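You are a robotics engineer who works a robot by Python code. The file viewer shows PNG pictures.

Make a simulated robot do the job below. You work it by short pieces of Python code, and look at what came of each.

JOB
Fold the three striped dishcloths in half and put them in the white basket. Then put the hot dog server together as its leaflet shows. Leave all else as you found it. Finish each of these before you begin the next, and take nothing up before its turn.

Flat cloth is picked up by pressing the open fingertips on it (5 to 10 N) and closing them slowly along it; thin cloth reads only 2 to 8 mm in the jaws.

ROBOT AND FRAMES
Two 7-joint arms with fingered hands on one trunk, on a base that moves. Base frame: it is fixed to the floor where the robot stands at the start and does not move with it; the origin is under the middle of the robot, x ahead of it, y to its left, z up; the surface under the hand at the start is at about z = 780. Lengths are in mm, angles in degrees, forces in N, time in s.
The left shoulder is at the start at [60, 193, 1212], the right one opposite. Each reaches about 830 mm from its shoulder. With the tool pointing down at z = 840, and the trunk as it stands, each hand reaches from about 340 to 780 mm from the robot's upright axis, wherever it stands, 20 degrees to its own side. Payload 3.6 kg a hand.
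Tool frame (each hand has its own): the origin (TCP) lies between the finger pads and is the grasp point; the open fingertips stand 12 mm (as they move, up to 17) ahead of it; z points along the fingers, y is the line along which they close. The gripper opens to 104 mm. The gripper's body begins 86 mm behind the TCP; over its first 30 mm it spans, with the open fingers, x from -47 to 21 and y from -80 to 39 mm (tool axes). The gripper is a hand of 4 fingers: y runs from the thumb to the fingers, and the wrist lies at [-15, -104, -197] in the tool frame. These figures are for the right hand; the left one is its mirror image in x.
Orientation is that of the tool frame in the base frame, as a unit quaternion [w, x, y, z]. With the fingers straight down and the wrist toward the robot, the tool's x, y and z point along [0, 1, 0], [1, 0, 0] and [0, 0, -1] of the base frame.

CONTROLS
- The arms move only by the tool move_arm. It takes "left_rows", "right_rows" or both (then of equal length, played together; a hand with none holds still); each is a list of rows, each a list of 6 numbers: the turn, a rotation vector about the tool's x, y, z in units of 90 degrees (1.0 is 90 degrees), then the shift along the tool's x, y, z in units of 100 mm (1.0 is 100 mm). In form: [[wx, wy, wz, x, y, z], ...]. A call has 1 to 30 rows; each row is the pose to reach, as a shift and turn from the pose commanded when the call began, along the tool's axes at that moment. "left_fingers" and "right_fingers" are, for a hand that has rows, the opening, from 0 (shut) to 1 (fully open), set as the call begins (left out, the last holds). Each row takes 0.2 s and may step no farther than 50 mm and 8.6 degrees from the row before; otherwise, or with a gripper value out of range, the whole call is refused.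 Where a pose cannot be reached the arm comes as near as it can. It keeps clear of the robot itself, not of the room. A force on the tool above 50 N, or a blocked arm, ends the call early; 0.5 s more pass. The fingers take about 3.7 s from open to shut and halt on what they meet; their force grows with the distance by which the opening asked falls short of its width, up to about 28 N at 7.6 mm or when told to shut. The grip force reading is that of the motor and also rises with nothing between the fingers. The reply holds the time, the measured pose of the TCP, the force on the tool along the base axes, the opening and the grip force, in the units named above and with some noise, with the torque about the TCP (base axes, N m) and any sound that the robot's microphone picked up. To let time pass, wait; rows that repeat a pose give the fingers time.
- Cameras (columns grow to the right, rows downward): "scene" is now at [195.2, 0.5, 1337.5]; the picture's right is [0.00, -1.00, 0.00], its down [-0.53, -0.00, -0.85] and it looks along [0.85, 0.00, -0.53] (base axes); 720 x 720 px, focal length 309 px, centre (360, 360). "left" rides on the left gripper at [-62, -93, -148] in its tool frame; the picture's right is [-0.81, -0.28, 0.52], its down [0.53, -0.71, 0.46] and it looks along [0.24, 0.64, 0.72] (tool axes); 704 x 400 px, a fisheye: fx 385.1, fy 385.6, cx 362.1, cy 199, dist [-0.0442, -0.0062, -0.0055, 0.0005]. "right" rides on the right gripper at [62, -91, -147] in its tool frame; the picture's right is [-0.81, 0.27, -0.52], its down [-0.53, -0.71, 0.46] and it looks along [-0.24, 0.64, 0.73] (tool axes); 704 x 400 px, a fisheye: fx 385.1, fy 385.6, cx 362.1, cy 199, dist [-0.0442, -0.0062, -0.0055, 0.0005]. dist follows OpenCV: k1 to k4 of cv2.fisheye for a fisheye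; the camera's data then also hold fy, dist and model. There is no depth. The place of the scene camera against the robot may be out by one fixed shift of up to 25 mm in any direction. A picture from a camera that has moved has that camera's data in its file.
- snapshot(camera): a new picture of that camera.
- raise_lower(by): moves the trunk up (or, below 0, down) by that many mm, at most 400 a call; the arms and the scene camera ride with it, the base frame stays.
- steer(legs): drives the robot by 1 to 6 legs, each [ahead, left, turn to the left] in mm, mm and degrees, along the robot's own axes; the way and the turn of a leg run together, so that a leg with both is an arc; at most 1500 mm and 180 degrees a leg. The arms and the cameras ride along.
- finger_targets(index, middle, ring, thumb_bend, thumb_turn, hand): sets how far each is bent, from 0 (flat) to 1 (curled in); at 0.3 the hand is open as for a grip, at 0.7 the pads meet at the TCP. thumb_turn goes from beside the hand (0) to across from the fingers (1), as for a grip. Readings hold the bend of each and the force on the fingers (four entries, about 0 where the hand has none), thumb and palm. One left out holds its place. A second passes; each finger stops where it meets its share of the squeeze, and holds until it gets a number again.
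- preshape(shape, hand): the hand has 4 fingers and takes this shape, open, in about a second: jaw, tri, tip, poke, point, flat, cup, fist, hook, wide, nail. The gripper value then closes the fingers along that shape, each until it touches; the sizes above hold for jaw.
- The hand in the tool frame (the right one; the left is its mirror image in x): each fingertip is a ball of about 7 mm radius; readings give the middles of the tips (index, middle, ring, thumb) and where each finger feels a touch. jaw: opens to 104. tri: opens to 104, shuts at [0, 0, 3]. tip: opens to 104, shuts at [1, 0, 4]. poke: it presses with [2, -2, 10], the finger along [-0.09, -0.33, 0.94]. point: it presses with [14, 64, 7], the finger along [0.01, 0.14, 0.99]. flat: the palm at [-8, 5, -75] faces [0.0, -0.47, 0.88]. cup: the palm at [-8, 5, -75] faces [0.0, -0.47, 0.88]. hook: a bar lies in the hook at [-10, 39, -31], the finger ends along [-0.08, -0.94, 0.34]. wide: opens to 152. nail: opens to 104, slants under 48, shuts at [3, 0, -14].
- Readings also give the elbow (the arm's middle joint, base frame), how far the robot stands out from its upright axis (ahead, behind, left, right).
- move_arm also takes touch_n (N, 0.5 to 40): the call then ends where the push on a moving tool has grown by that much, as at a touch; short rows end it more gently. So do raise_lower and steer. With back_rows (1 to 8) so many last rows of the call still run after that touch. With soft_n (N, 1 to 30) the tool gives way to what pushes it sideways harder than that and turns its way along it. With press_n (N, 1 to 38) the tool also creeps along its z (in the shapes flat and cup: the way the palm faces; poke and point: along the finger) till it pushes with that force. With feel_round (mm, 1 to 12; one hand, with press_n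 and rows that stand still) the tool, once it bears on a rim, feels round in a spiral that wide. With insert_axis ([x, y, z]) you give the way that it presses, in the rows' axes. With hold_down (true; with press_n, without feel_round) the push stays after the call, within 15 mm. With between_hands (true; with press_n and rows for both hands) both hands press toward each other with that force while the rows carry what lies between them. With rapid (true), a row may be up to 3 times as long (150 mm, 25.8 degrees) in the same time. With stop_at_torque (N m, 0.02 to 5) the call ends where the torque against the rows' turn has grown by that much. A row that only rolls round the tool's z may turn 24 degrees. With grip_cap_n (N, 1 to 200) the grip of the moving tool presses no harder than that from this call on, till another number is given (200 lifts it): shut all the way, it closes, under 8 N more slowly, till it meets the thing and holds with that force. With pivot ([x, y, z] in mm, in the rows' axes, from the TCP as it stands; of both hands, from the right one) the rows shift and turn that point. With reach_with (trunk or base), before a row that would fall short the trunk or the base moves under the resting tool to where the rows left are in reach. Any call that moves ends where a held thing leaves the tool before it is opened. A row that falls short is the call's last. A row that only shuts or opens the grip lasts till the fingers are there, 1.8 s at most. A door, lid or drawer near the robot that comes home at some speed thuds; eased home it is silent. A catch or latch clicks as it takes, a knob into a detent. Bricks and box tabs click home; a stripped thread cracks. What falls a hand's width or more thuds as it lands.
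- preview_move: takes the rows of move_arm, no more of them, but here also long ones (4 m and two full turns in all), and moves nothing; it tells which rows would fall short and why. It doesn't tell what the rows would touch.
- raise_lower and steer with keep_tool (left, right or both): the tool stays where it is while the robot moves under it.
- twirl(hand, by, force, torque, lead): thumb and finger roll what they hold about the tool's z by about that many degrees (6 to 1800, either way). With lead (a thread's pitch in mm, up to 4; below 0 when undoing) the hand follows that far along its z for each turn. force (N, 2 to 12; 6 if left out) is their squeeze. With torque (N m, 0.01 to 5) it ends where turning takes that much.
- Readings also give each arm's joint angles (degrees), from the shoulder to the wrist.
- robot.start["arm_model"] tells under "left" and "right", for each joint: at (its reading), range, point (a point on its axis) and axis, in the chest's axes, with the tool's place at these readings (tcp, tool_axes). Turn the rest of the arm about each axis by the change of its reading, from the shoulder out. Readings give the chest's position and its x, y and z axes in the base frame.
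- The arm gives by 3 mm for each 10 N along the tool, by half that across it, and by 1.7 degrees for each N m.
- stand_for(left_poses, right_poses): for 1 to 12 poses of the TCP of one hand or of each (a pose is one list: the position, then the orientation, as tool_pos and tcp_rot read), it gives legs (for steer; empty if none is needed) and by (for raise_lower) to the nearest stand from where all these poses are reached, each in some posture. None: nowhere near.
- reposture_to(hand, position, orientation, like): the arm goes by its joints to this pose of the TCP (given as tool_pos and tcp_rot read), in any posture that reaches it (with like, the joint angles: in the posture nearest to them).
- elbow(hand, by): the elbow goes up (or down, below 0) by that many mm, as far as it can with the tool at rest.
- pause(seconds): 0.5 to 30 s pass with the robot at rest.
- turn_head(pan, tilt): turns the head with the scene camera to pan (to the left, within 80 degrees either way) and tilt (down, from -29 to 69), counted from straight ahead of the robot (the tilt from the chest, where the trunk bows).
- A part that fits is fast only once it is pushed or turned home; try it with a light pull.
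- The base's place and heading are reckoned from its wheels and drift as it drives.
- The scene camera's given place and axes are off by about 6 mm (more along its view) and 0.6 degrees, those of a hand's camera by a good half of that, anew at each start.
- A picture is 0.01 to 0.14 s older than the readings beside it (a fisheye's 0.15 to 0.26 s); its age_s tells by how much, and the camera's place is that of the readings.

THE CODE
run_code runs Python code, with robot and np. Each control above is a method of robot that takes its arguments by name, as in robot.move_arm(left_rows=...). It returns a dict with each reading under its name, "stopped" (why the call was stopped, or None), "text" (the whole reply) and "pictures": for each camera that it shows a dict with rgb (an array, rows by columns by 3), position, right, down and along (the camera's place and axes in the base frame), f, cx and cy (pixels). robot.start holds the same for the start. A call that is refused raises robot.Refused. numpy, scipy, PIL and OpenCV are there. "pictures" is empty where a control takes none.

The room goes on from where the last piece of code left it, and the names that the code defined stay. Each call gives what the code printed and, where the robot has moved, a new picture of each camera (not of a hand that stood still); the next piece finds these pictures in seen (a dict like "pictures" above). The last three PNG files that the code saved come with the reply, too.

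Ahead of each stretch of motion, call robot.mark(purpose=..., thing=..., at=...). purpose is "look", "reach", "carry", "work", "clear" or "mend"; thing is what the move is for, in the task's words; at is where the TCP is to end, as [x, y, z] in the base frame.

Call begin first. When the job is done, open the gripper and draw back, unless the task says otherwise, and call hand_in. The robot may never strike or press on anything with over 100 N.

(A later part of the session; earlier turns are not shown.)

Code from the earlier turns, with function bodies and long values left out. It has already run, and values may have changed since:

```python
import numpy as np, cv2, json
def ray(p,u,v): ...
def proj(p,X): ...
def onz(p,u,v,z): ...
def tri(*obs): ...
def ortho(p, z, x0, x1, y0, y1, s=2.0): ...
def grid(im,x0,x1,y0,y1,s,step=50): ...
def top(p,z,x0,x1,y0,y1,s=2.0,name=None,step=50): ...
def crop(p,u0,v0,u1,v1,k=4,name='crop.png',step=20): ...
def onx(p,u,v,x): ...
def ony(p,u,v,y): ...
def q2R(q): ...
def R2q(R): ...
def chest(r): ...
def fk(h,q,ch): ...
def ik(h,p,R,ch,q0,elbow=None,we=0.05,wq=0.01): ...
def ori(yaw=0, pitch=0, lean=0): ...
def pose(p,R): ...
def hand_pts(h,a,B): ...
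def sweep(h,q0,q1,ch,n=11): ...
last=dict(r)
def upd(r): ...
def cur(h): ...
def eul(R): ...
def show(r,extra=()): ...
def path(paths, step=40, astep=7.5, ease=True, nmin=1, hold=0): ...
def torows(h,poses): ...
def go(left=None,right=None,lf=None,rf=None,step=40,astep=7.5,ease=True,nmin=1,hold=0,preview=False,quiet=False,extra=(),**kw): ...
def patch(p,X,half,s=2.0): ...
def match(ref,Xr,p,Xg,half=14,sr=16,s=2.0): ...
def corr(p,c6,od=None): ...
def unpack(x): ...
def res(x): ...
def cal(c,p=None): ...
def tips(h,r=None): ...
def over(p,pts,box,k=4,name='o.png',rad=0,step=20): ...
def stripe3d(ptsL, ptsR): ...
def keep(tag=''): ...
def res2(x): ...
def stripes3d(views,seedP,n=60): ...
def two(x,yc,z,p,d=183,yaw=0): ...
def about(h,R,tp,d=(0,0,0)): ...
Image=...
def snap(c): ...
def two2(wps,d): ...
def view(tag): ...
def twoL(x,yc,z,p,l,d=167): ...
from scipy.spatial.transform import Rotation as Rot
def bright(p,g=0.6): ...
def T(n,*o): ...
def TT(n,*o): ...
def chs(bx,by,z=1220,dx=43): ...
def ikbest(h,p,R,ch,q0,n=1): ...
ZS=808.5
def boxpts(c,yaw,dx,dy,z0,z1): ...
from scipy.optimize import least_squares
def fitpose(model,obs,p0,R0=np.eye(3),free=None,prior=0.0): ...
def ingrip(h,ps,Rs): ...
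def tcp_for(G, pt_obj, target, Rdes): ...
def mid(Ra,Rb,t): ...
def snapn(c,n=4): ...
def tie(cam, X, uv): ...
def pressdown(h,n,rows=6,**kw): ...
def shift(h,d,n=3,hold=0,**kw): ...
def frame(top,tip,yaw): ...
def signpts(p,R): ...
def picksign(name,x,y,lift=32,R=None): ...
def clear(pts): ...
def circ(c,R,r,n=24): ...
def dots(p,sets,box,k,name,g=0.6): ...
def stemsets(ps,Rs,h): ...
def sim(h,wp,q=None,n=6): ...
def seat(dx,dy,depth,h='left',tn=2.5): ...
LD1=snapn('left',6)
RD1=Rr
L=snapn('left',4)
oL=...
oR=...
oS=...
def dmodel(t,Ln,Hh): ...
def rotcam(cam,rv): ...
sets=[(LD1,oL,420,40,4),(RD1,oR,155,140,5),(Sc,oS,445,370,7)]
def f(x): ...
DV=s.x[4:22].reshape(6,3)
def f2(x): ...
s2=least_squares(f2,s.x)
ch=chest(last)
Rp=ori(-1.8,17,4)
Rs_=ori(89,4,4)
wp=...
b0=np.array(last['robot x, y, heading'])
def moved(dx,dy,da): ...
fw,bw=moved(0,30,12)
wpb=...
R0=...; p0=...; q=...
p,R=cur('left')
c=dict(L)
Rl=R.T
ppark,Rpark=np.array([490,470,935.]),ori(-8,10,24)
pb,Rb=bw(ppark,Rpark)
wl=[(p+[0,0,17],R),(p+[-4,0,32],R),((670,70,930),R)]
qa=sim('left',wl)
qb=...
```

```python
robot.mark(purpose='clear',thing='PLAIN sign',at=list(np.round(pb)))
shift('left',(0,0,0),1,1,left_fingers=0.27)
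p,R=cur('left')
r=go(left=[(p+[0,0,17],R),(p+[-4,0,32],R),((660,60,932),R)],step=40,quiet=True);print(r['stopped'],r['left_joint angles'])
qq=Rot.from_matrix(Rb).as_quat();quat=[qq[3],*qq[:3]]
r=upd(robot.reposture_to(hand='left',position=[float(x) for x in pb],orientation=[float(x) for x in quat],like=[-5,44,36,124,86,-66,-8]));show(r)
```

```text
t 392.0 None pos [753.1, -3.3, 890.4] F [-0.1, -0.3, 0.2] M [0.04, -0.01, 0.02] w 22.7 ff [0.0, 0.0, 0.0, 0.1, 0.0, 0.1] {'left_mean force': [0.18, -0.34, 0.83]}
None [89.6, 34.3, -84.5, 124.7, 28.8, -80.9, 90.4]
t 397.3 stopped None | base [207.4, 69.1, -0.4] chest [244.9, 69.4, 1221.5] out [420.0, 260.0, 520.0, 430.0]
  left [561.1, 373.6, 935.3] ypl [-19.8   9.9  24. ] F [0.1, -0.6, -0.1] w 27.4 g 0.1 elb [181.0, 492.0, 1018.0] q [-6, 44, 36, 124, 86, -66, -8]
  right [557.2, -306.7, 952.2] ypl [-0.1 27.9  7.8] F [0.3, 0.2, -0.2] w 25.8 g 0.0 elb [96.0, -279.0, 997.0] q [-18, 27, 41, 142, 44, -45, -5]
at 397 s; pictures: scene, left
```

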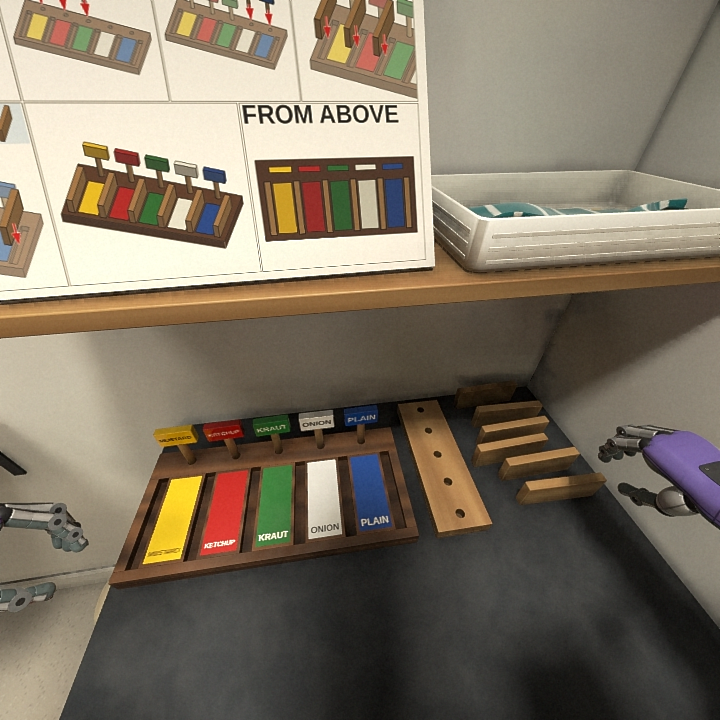

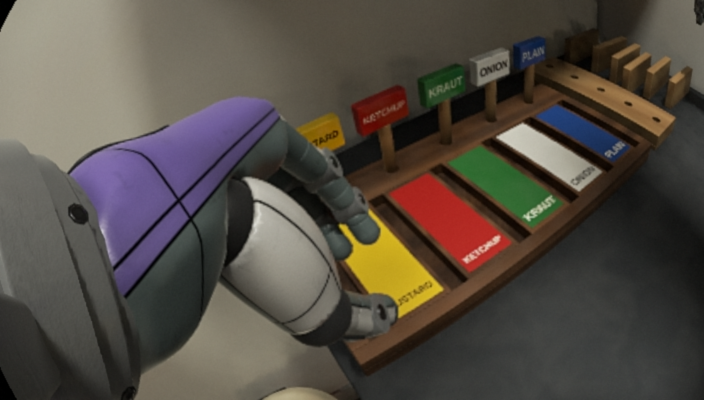

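```python
SA=snapn('scene',6);LA=snapn('left',6);keep('signs_done')
print(T('bin',(SA,100,600),(LA,300,390)))
robot.mark(purpose='reach',thing='divider',at=[628,-196,952])
r=upd(robot.steer(legs=[[0,30,12]]));show(r)
r=upd(robot.turn_head(pan=-16,tilt=46))
SB=snapn('scene',6);LB=snapn('left',6);RB=snapn('right',6)
Image.fromarray(bright(RB)['rgb']).save('a.png')
```

```text
bin [598.5 444.1 744.7] [17.2 17.2]
[598.5 444.1 744.7]
t 398.6 stopped None | base [200.6, 104.5, 11.6] chest [241.0, 107.7, 1221.6] out [420.0, 260.0, 520.0, 440.0]
  left [486.2, 471.2, 935.2] ypl [-7.7  9.7 24.1] F [0.0, -0.4, 0.0] w 27.4 g 0.0 elb [90.0, 508.0, 1018.0] q [-6, 44, 36, 124, 86, -66, -8]
  right [625.5, -194.2, 952.2] ypl [12.1 27.8  7.8] F [0.1, -0.1, -0.2] w 25.8 g 0.0 elb [169.0, -264.0, 997.0] q [-18, 27, 41, 142, 44, -45, -5]
at 400 s; pictures: scene, right, left, a.png
```

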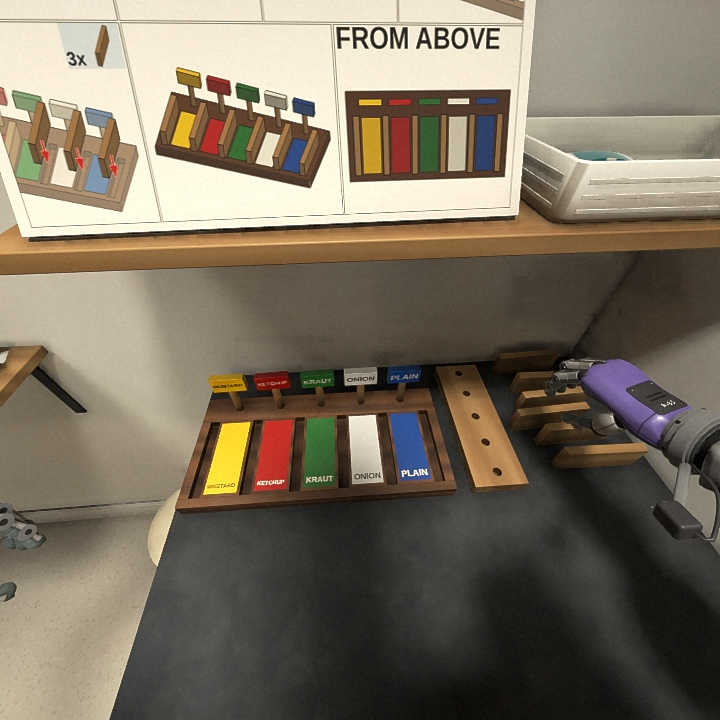

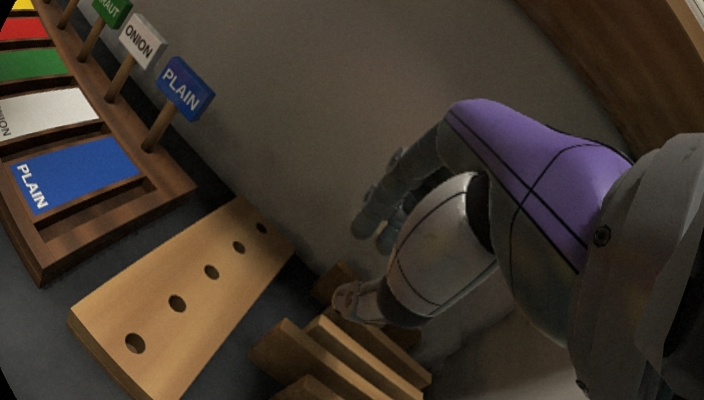

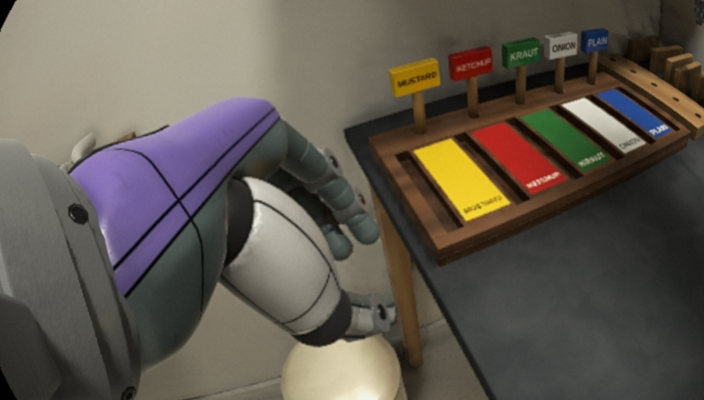

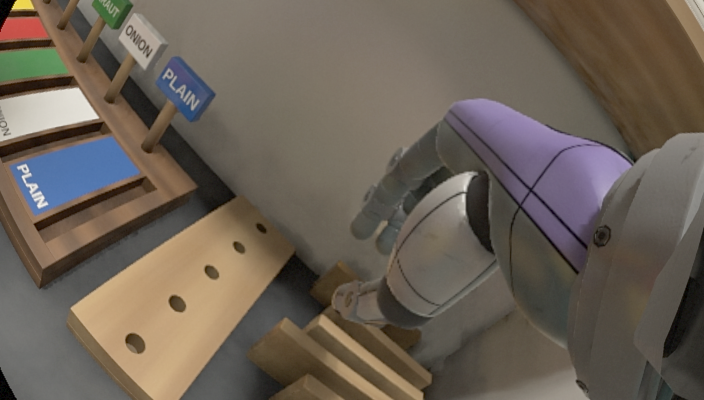

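```python
crop(bright(RB,0.5),0,60,210,300,5,'a.png');crop(bright(LB,0.55),360,60,704,280,4,'b.png');crop(bright(SB,0.6),165,375,470,525,5,'c.png');
```

```text
at 400 s; pictures: a.png, b.png, c.png
```

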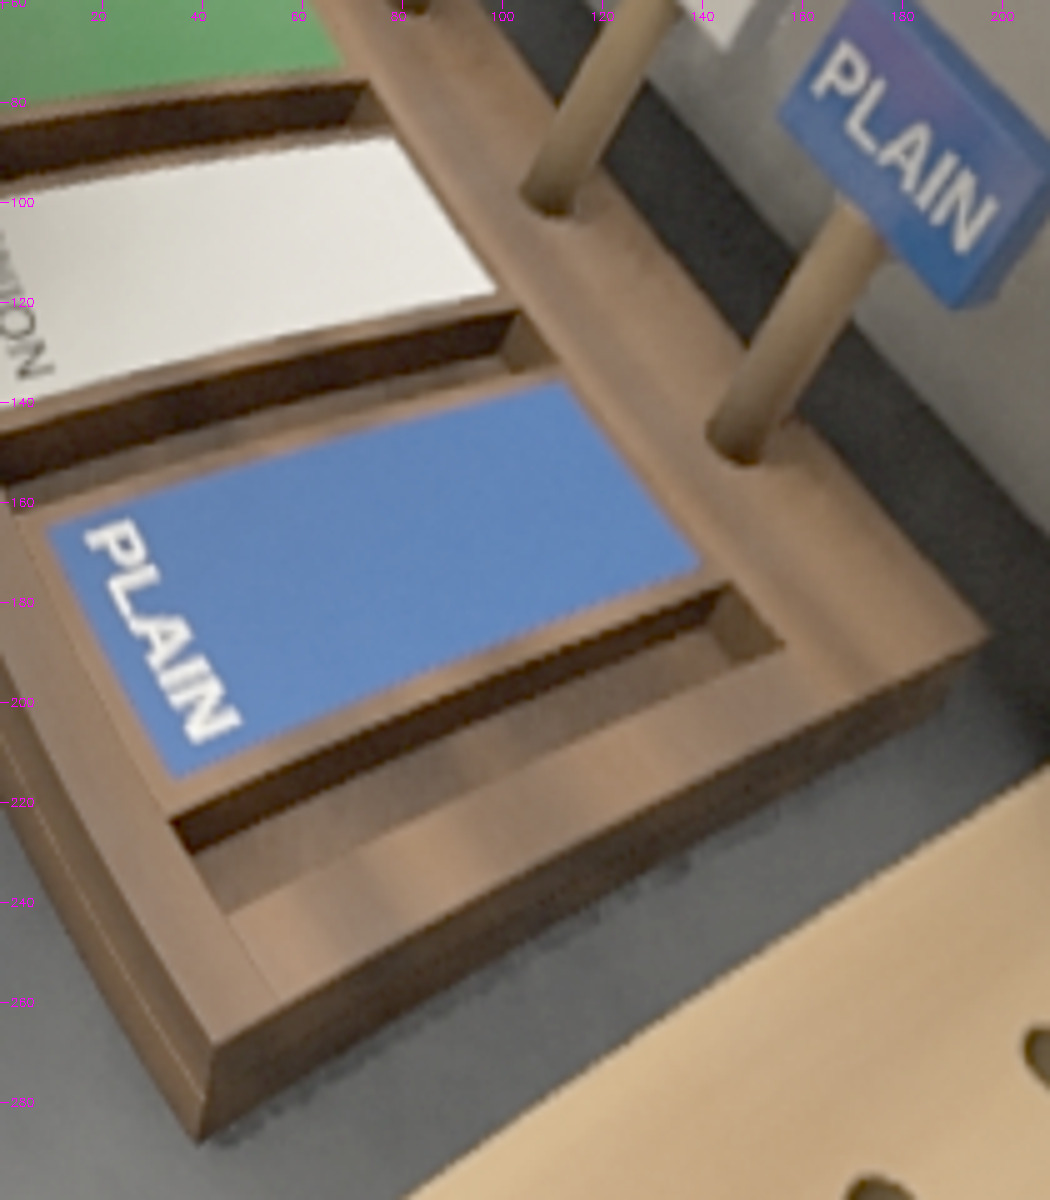

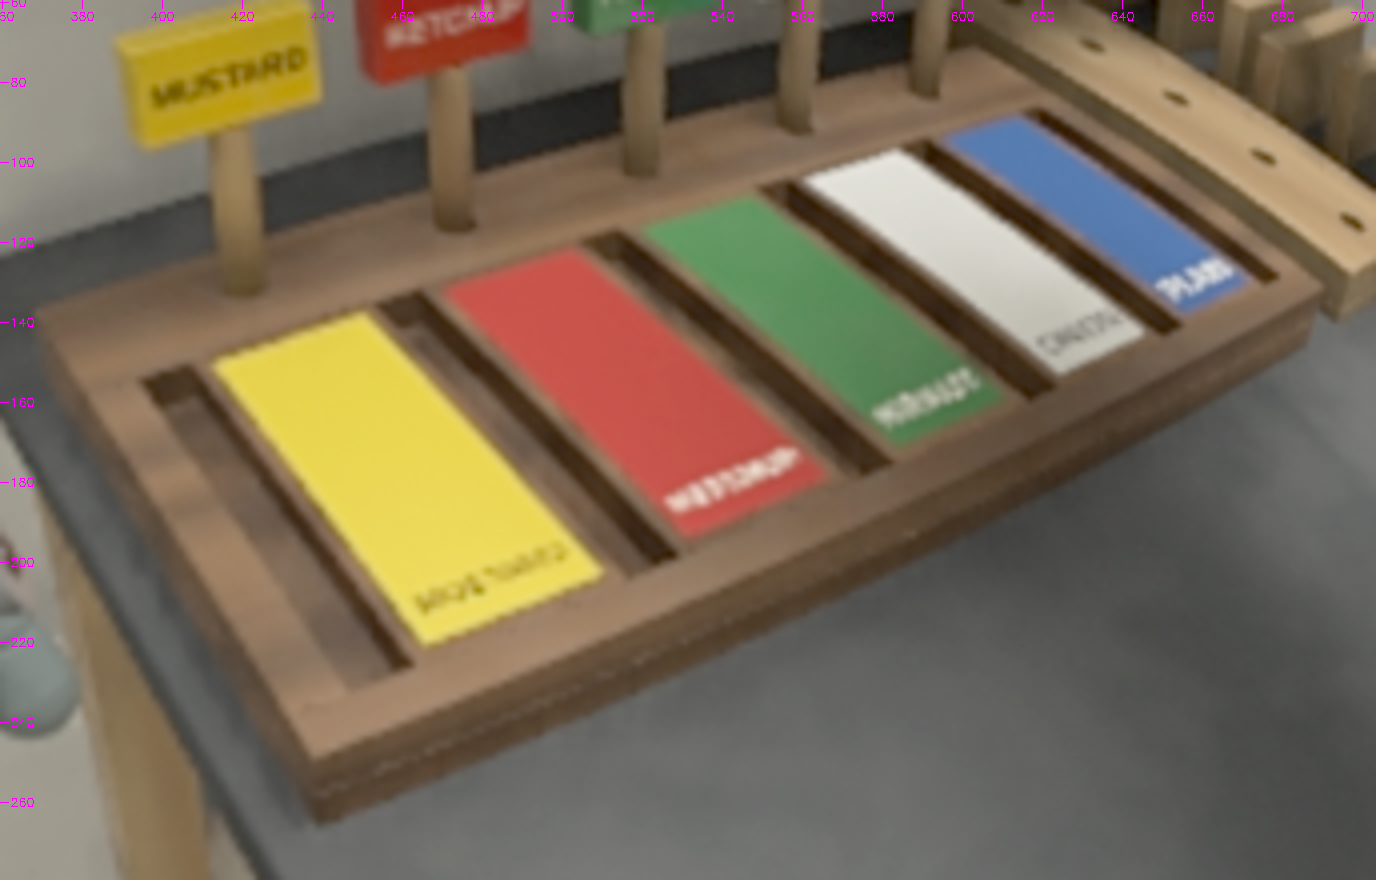

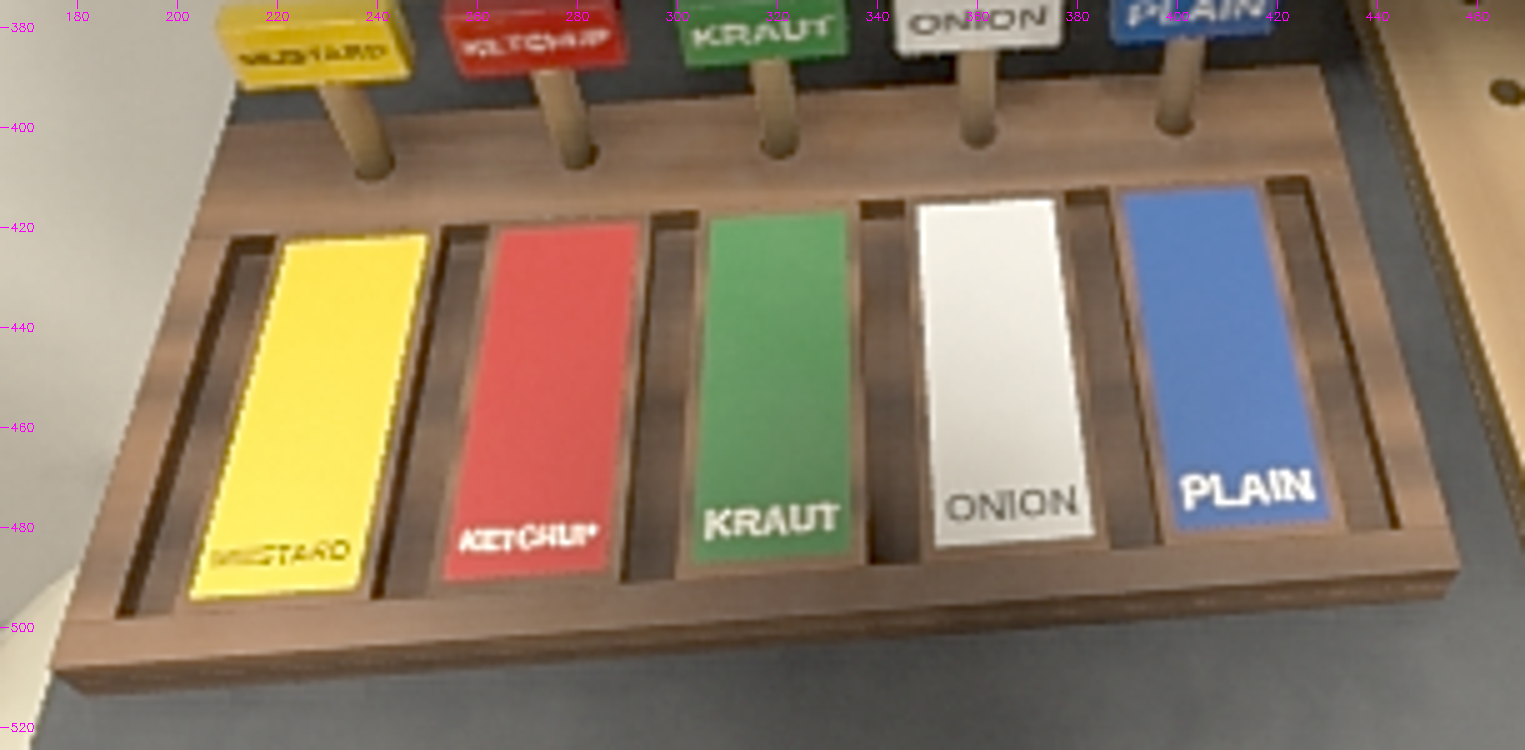

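```python
sR={'s6':dict(nl=(170,822),nr=(228,914),fl=(735,580),fr=(786,646)),'s5':dict(fl=(522,309),fr=(560,362),nr=(12,515)),'p5':dict(nl=(42,526),nr=(177,781),fl=(563,379),fr=(702,564)),'p4':dict(fl=(395,137),fr=(498,290)),'s4':dict(fl=(370,82))}
sL={'s1':dict(fl=(140,380),fr=(192,364),nr=(416,664),nl=(350,692)),'p1':dict(fl=(212,362),fr=(367,309),nl=(424,648),nr=(607,572)),'s2':dict(fl=(380,303),fr=(422,289),nr=(680,556),nl=(630,577)),'p2':dict(fl=(441,288),fr=(574,246),nl=(686,540),nr=(832,474)),'p3':dict(fl=(638,228),fr=(750,194),nl=(896,447),nr=(1008,397)),'p4':dict(fl=(802,179),fr=(898,147),nl=(1057,376),nr=(1146,334)),'p5':dict(fl=(943,138),fr=(1020,114),nl=(1183,316),nr=(1249,283))}
sS={'p1':dict(fl=(283,238),fr=(428,234),nl=(188,602),nr=(359,589)),'p2':dict(fl=(497,227),fr=(638,222),nl=(442,582),nr=(606,570)),'p3':dict(fl=(710,214),fr=(846,210),nl=(692,564),nr=(851,553)),'p4':dict(fl=(917,203),fr=(1056,198),nl=(935,547),nr=(1096,535)),'p5':dict(fl=(1122,192),fr=(1256,187),nl=(1176,530),nr=(1335,519)),'s1':dict(fl=(231,238),fr=(276,236),nl=(115,617)),'s2':dict(fl=(443,226),fr=(489,224),nl=(371,599)),'s3':dict(fl=(652,213),fr=(699,211),nl=(620,583),nr=(676,580)),'s4':dict(fl=(860,202),fr=(905,200),nl=(868,565),nr=(920,562)),'s5':dict(fl=(1065,190),fr=(1110,188),nr=(1163,545)),'s6':dict(fl=(1266,178),fr=(1309,176),nr=(1402,527))}
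def spt(name,key,dim):
    pitch,Ls,Ws,Lp,Wp=dim;i=int(name[1])
    y,l,w=((3.5-i)*pitch,Ls,Ws) if name[0]=='s' else ((3-i)*pitch,Lp,Wp)
    return np.array([(1 if key[0]=='f' else -1)*l/2,y+(1 if key[1]=='l' else -1)*w/2,0])
def Rz_(a): return Rot.from_euler('z',a,degrees=True).as_matrix()
ssets=[(RB,sR,0,60,5),(LB,sL,360,60,4),(SB,sS,165,375,5)]
def camadj(cam,x):
    c=rotcam(cam,x[:3]);c['position']=np.array(cam['position'])+x[3:6];return c
def g(x):
    e=[]
    for ci,(cam,o,u0,v0,k) in enumerate(ssets):
        c=camadj(cam,x[9+6*ci:15+6*ci])
        for n in o:
            for key,(X,Y) in o[n].items(): e+=list(proj(c,x[:3]+Rz_(x[3])@spt(n,key,x[4:9]))-np.array([u0+X/k-.5,v0+Y/k-.5]))
    w=np.array([100,100,100,.3,.3,.3]*2+[60,60,60,.1,.1,.1])
    return np.r_[e,x[9:]*w,(x[2]-ZS)*1]
s=least_squares(g,np.r_[660,165,808.5,-0.9,80,141,17.5,135,54,np.zeros(18)]);x=s.x
print(np.round(x[:9],2),np.sqrt((s.fun**2).mean()),np.abs(s.fun).max())
for ci in range(3): print(np.round(np.degrees(x[9+6*ci:12+6*ci]),2),np.round(x[12+6*ci:15+6*ci],1))
SV=x[:4].copy();SDIM=x[4:9].copy();LBc=camadj(LB,x[15:21]);SBc=camadj(SB,x[21:27]);RBc=camadj(RB,x[9:15]);XL,XS,XR=x[15:21],x[21:27],x[9:15]
def slotc(i): return SV[:3]+Rz_(SV[3])@np.array([0,(3.5-i)*SDIM[0],0])
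print([np.round(slotc(i),1) for i in range(1,7)])
fl=SV[:3]+Rz_(SV[3])@spt('s6','fl',SDIM)
print([(d,np.round((proj(RBc,fl-[0,0,d])+.5-[0,60])*5)) for d in (8,10,12,14)])
```

```text
[659.9 167.7 808.4  -0.6  79.9 140.5  17.  132.7  53.1] 0.3556326709389938 1.3295336541744973
[-0.   0.2  0.1] [-0.   0.4 -0.1]
[ 0.2  0.4 -0.1] [ 0.  -0.5  1.3]
[-0.1  0.1  0.1] [-0.3  0.9 -0.5]
[array([661.8, 367.4, 808.4]), array([661. , 287.5, 808.4]), array([660.3, 207.7, 808.4]), array([659.5, 127.8, 808.4]), array([658.7,  47.9, 808.4]), array([657.9, -31.9, 808.4])]
[(8, array([717., 610.])), (10, array([713., 617.])), (12, array([709., 624.])), (14, array([705., 631.]))]
at 400 s; pictures: none, as the robot has not moved
```

```python
DV=(0.3*DV+0.7*s2.x[4:22].reshape(6,3));DM=dmodel(15.3,139,53.5);ZD=835
def dpts(p,R): return [p+R@DM[k] for k in DM]
def dgrip(d,al=13,lean=4):
    cx,cy,yw=d;a=np.radians(al)
    xg=-7.65+7.65*np.cos(a)-41*np.sin(a);zg=780.5+7.65*np.sin(a)+41*np.cos(a)
    R=ori(yw,al+4,lean);g=np.array([cx,cy,zg])+Rz_(yw)@[xg,0,0]
    p=g-R@np.array([-2,0,3.5])
    yt=(17.2-xg)/np.cos(a+0.07);return p,R,(2*(yt-7))/104
pg,Rg,op=dgrip(DV[0]);print(pg,op)
wp=[((pg[0]+8,-280,905),mid(cur('right')[1],Rg,.7)),(pg+[0,0,36],Rg)]
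sim('right',wp)
robot.mark(purpose='reach',thing='divider',at=list(np.round(pg)))
r=go(right=wp,rf=round(op,2),step=30,grip_cap_n=24,extra=('fingertips',))
Rr=snapn('right',4);Sc=snapn('scene',4)
allp=sum([dpts(np.array([d[0],d[1],ZD]),Rz_(d[2])) for d in DV],[])
over(bright(Rr),allp,(140,40,480,400),3,'a.png');
```

```text
[ 595.4 -322.7  825.4] 0.4007100858235875
[ 603. -280.  905.] [-22.  26.  47. 132.  48. -45.  -5.] 0.0 0.0 elb [ 152. -267. 1011.] wr [ 437. -289. 1054.] clr 171
[ 595. -323.  861.] [-22.  27.  46. 122.  49. -42.  -7.] 0.0 0.0 elb [ 154. -268. 1011.] wr [ 438. -322. 1020.] clr 191
t 401.5 stopped None | base [200.6, 104.6, 11.7] chest [241.1, 108.0, 1221.6] out [420.0, 260.0, 520.0, 540.0]
  left [486.3, 471.7, 935.1] ypl [-7.7  9.8 24. ] F [0.1, -0.5, 0.0] w 27.4 g 0.0 elb [90.0, 508.0, 1019.0] q [-6, 44, 36, 124, 86, -66, -8]
      fingertips [[-5.5, 20.9, 3.5], [11.3, 21.2, 3.4], [26.5, 21.1, -0.1], [0.8, -21.9, 2.6]]
  right [595.2, -322.9, 860.9] ypl [-1.7 16.9  3.9] F [-0.4, 0.3, -0.3] w 40.0 g 0.1 elb [153.0, -270.0, 1014.0] q [-22, 27, 46, 122, 50, -41, -7]
      fingertips [[5.3, 27.7, 4.1], [-11.7, 27.7, 3.9], [-27.0, 28.6, 1.2], [0.1, -28.9, 3.6]]
  * right joints allow a turn about the tool's z of [360.0, -360.0]
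at 402 s; pictures: scene, right, a.png
```

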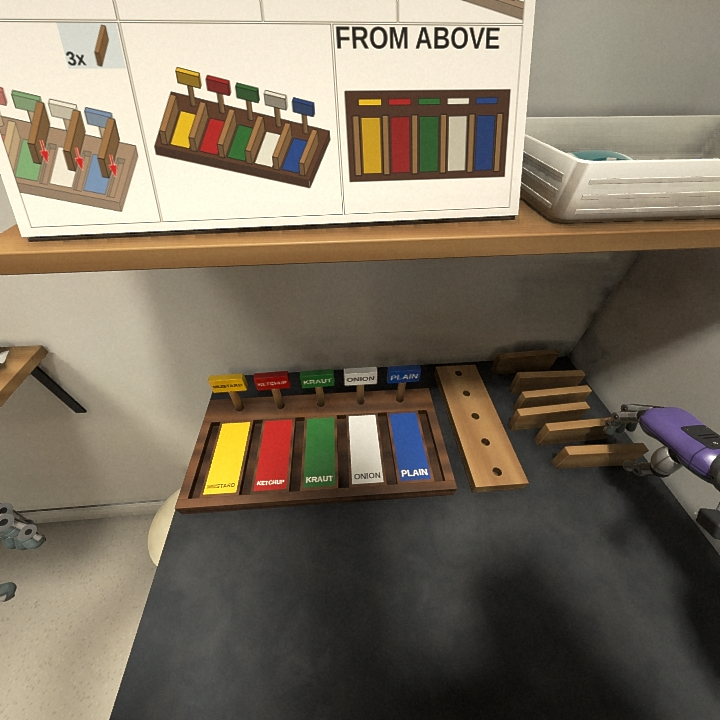

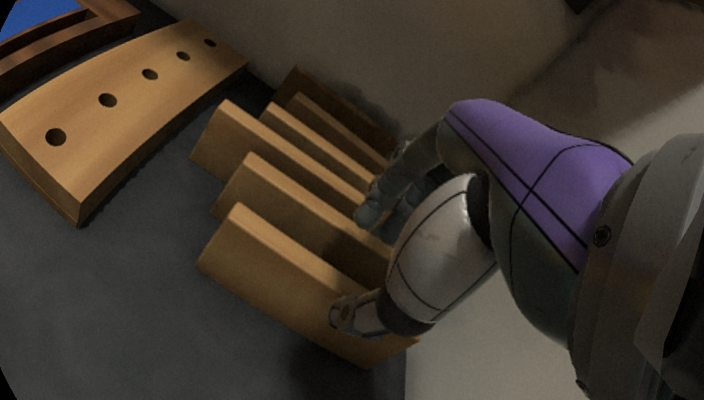

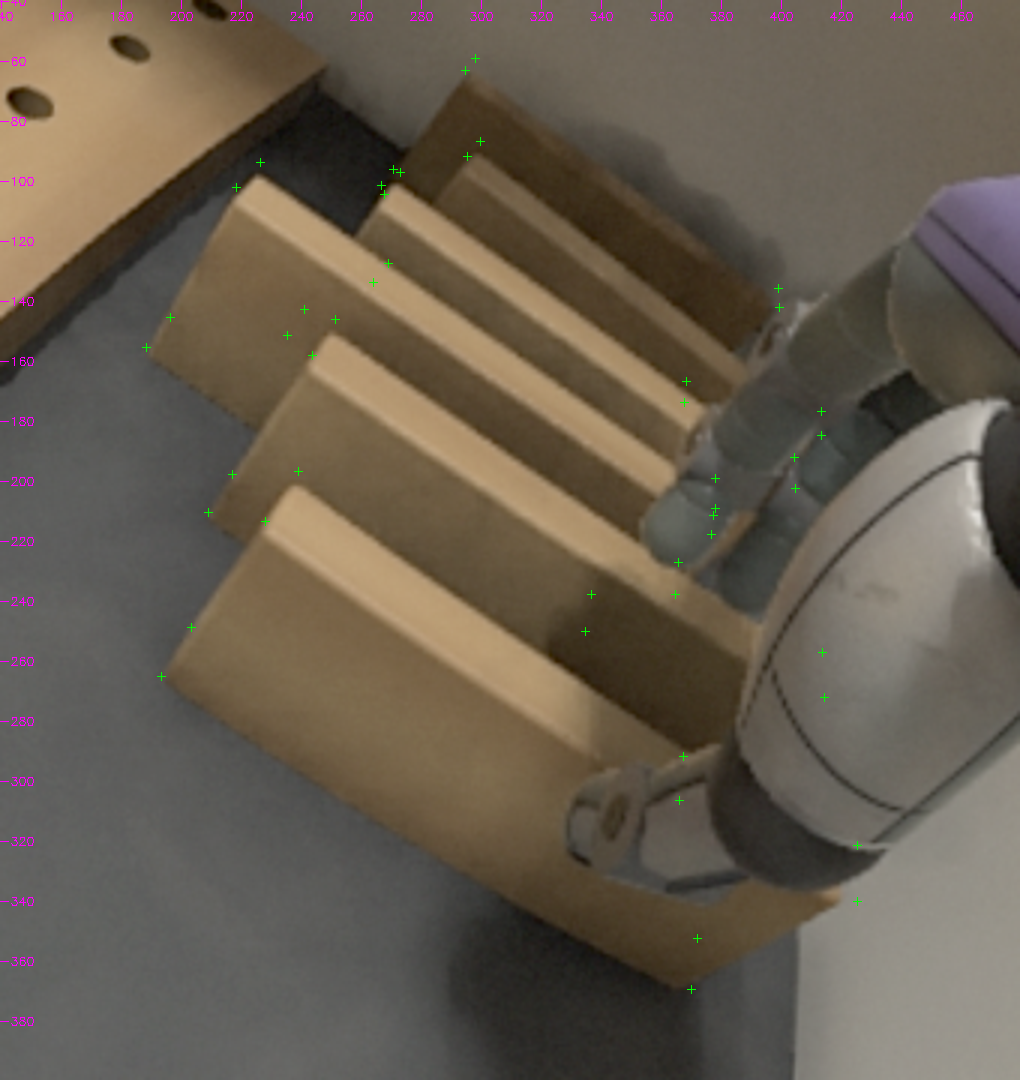

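```python
RD2=Rr;SD2=Sc
crop(bright(Rr,0.5),180,55,320,280,5,'a.png');crop(bright(Rr,0.5),310,280,440,385,8,'b.png');crop(bright(RB,0.5),235,250,445,400,5,'c.png');
```

```text
at 402 s; pictures: a.png, b.png, c.png
```

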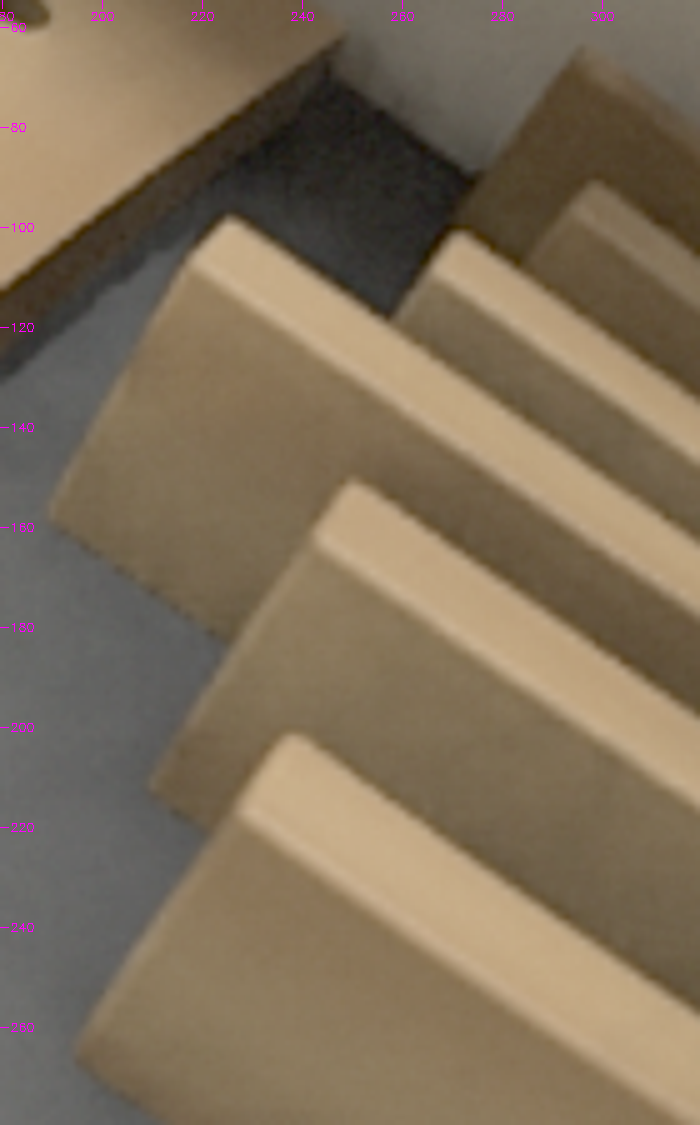

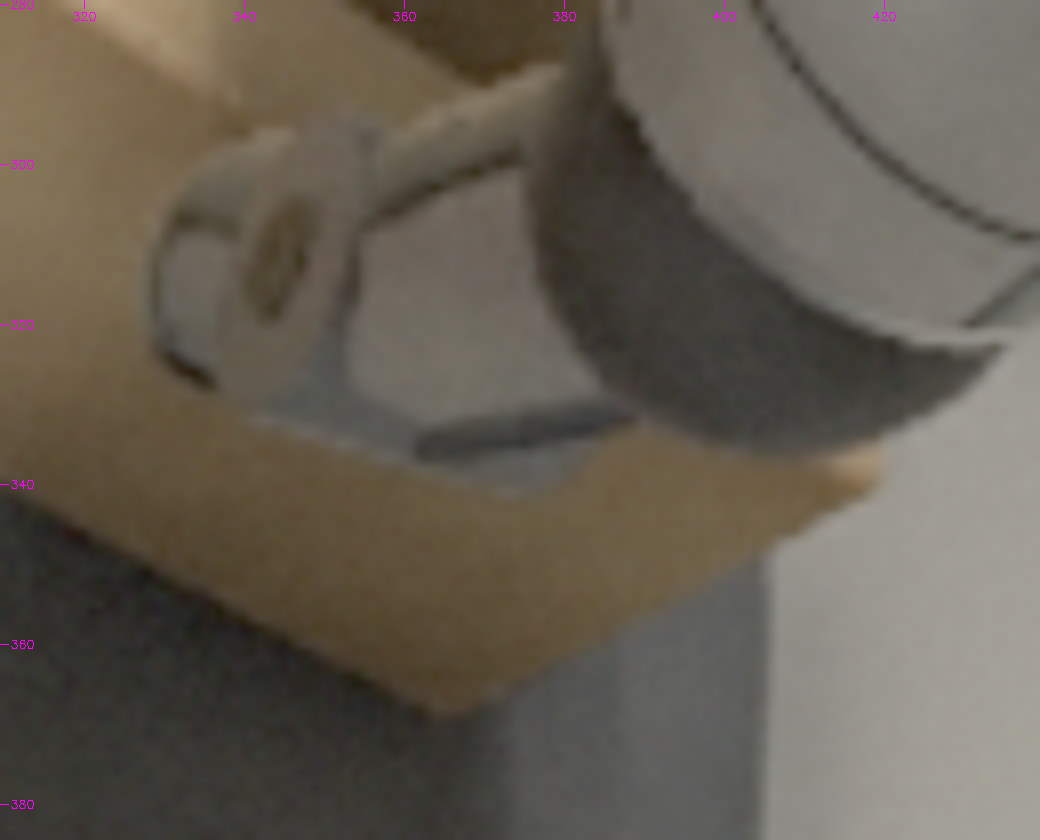

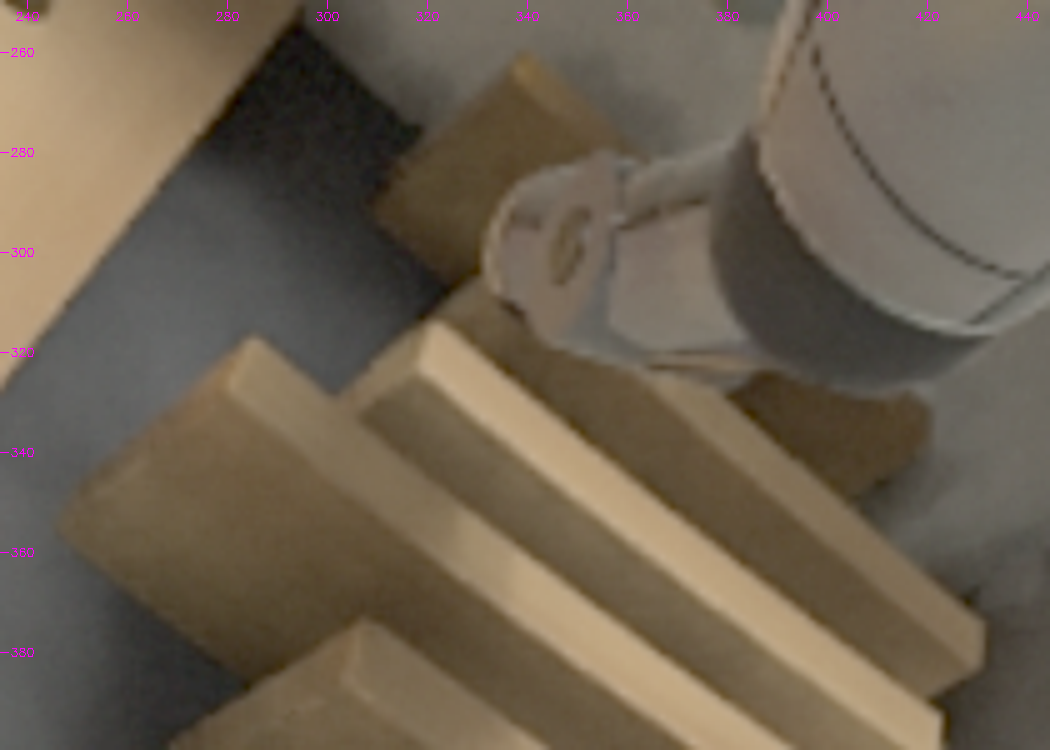

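```python
oR2a={1:dict(tbl=(293,729),tfl=(234,812),bfl=(72,1055)),2:dict(tbl=(351,476),tfl=(311,538),bfl=(148,788)),3:dict(tbl=(230,211),tfl=(186,261),bfl=(46,517)),4:dict(tbl=(458,227),tfl=(428,266)),5:dict(tbl=(594,178),tfl=(570,210)),6:dict(tbl=(585,43))}
oR2b={1:dict(tfr=(882,490),bfr=(448,722))}
oRB={2:dict(tbl=(367,616),tfl=(340,686)),3:dict(tbl=(255,334),tfl=(226,388),bfl=(52,524)),4:dict(tbl=(436,317),tfl=(419,370),tbr=(944,712)),5:dict(tbr=(986,623),tfr=(984,668)),6:dict(tbl=(528,51),tfl=(511,76),bfl=(370,207),tbr=(932,405),tfr=(930,440))}
S0=sets[2][0]
sets2=[(LD1,oL,420,40,4,0,1),(RD1,oR,155,140,5,1,1),(S0,oS,445,370,7,2,1),(RD2,oR2a,180,55,5,3,0),(RD2,oR2b,310,280,8,3,0),(RB,oRB,235,250,5,4,0)]
def f(x):
    M=dmodel(*x[:3]);e=[]
    for cam,o,u0,v0,k,ci,old in sets2:
        c=camadj(cam,x[25+6*ci:31+6*ci])
        for i in o:
            P=np.array([x[1+3*i],x[2+3*i],x[3]]);Rz=Rz_(x[3+3*i])
            for key,(X,Y) in o[i].items():
                W=P+Rz@M[key]
                if old: W=Rz_(x[24])@(W-[700,-300,0])+[700+x[22],-300+x[23],0]
                e+=list(proj(c,W)-np.array([u0+X/k-.5,v0+Y/k-.5]))
    w=np.array([100,100,100,.3,.3,.3]*2+[60,60,60,.1,.1,.1]+[200,200,200,.6,.6,.6]*2)
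    return np.r_[e,x[22:25]*[.2,.2,2],x[25:]*w]
s=least_squares(f,np.r_[15.3,139,53.5,835,DV.ravel(),np.zeros(33)]);x=s.x
print(np.round(x[:4],1),np.round(x[4:22].reshape(6,3),1),np.round(x[22:25],1),np.sqrt((s.fun**2).mean()),np.abs(s.fun).max())
for ci in range(5): print(np.round(np.degrees(x[25+6*ci:28+6*ci]),2),np.round(x[28+6*ci:31+6*ci],1))
print('wall/table corner',onz(RD2,246,70,780.5),onz(RD2,273,89,780.5),onz(RD2,405,390,780.5))
```

```text
[ 15.8 141.5  53.4 829.4] [[ 610.9 -325.9   -1.9]
 [ 662.5 -315.8    1.3]
 [ 699.6 -277.6    2.4]
 [ 739.1 -305.9    2.1]
 [ 785.  -318.4   -1.7]
 [ 847.7 -298.8    2.1]] [-1.6 -1.4 -0. ] 0.48811984415992377 2.916414953698336
[ 0.1 -0.2 -0.1] [ 3.   3.  -1.4]
[-0.1  0.1 -0. ] [-1.8 -2.5 -2.5]
[ 0.2 -0.2 -0. ] [-5.   1.6  6.6]
[-0.1 -0.1  0.1] [-0.4  1.1  1.8]
[ 0.1  0.2 -0.2] [ 0.2 -1.3 -1. ]
wall/table corner [ 861.7 -186.3  780.5] [ 862.9 -225.6  780.5] [ 592.  -430.   780.5]
at 402 s; pictures: none, as the robot has not moved
```

```python
s2=least_squares(lambda x:np.r_[f(x),(x[3]-x[2]-780.5)*3],s.x);x=s2.x
print(np.round(x[:4],1),np.round(x[4:22].reshape(6,3),1),np.round(x[22:25],1),np.sqrt((s2.fun**2).mean()),np.abs(s2.fun).max())
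for ci in range(5): print(np.round(np.degrees(x[25+6*ci:28+6*ci]),2),np.round(x[28+6*ci:31+6*ci],1))
s3=least_squares(lambda x:np.r_[f(x),(x[3]-x[2]-780.5)*3,x[43:49]*[1e4,1e4,1e4,10,10,10]],s2.x);x=s3.x
print(np.round(x[:4],1),np.round(x[4:22].reshape(6,3),1),np.round(x[22:25],1),np.sqrt((s3.fun**2).mean()),np.abs(s3.fun).max())
p,R=cur('right')
over(bright(RD2),[p+R@np.array(t) for t in last['right_fingertips']],(310,170,440,350),6,'a.png',rad=7);
```

```text
[ 15.5 139.2  52.5 833. ] [[ 608.4 -323.8   -1.9]
 [ 659.1 -313.9    1.3]
 [ 695.5 -276.3    2.4]
 [ 734.4 -304.2    2.1]
 [ 779.5 -316.5   -1.7]
 [ 841.1 -297.1    2.2]] [-1.4 -1.2 -0. ] 0.49286158740593233 2.9381076429245923
[ 0.1 -0.2 -0.1] [ 1.7  2.7 -1.5]
[-0.1  0.1  0. ] [-0.7 -1.9 -2.4]
[ 0.2 -0.1 -0. ] [-3.6 -2.4  2.2]
[-0.1 -0.1  0.2] [-0.5  1.7  2.7]
[ 0.   0.2 -0.2] [ 0.3 -1.8 -0.9]
[ 15.3 137.2  51.8 832.1] [[ 605.7 -324.6   -2.1]
 [ 655.7 -315.     1.1]
 [ 691.7 -278.     2.2]
 [ 729.9 -305.6    1.9]
 [ 774.1 -317.9   -1.9]
 [ 834.7 -298.9    2. ]] [-1.3  1.   0.1] 0.537337289507483 3.109836393981766
at 402 s; pictures: a.png
```

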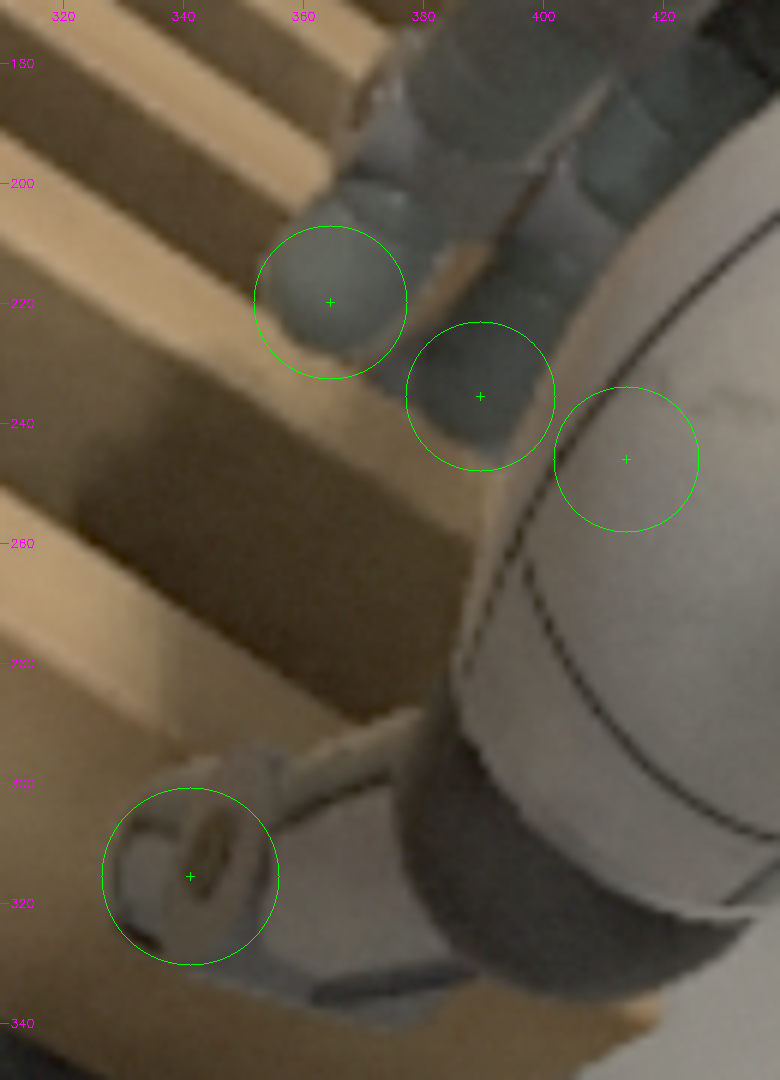

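```python
DV=0.5*(s2.x[4:22]+s3.x[4:22]).reshape(6,3);ZD=832.5;DM=dmodel(15.4,138.6,52)
def dgrip(d,al=13,lean=4,hc=39):
    cx,cy,yw=d;a=np.radians(al)
    xg=-7.65+7.65*np.cos(a)-hc*np.sin(a);zg=780.5+7.65*np.sin(a)+hc*np.cos(a)
    R=ori(yw,al+4,lean);g=np.array([cx,cy,zg])+Rz_(yw)@[xg,0,0]
    p=g-R@np.array([-2,0,3.5])
    yt=(17.2-xg)/np.cos(a+0.07);return p,R,(2*(yt-7))/104
pg,Rg,op=dgrip(DV[0]+[0.5,0,0]);print(pg,op)
r=go(right=[(pg,Rg)],step=14,quiet=True);print(r['stopped'],r['right_tool_pos'],r['right_force'],r['right_finger forces'])
R1=snapn('right',2)
assert np.linalg.norm(r['right_force'])<2 and max(r['right_finger forces'])<0.5
r=upd(robot.finger_targets(index=0.8,middle=0.8,thumb_bend=0.8,hand='right'));print(r['right_force'],r['right_finger forces'],r.get('right_touch'),r['right_fingertips'],r['right_width'])
Rr=snapn('right',4)
Image.fromarray(bright(R1)['rgb']).save('a.png');crop(bright(Rr,0.5),170,120,460,380,4,'b.png');
```

```text
[ 597.6 -321.6  823.4] 0.39166228181452034
None [598.0, -321.9, 824.0] [-0.1, 0.2, -0.3] [0.0, 0.1, 0.0, 0.0, 0.0, 0.1]
[0.1, 0.1, -0.3] [11.1, 8.6, 0.0, 0.0, 19.7, 0.0] [[8.0, 13.2, 2.1], [-9.8, 10.3, -0.1], None, [4.3, -4.1, 3.1]] [[6.5, 17.4, 3.5], [-11.4, 14.1, -0.3], [-27.0, 28.6, 1.2], [4.3, -9.1, 1.5]] 11.2
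at 404 s; pictures: scene, right, a.png, b.png
```

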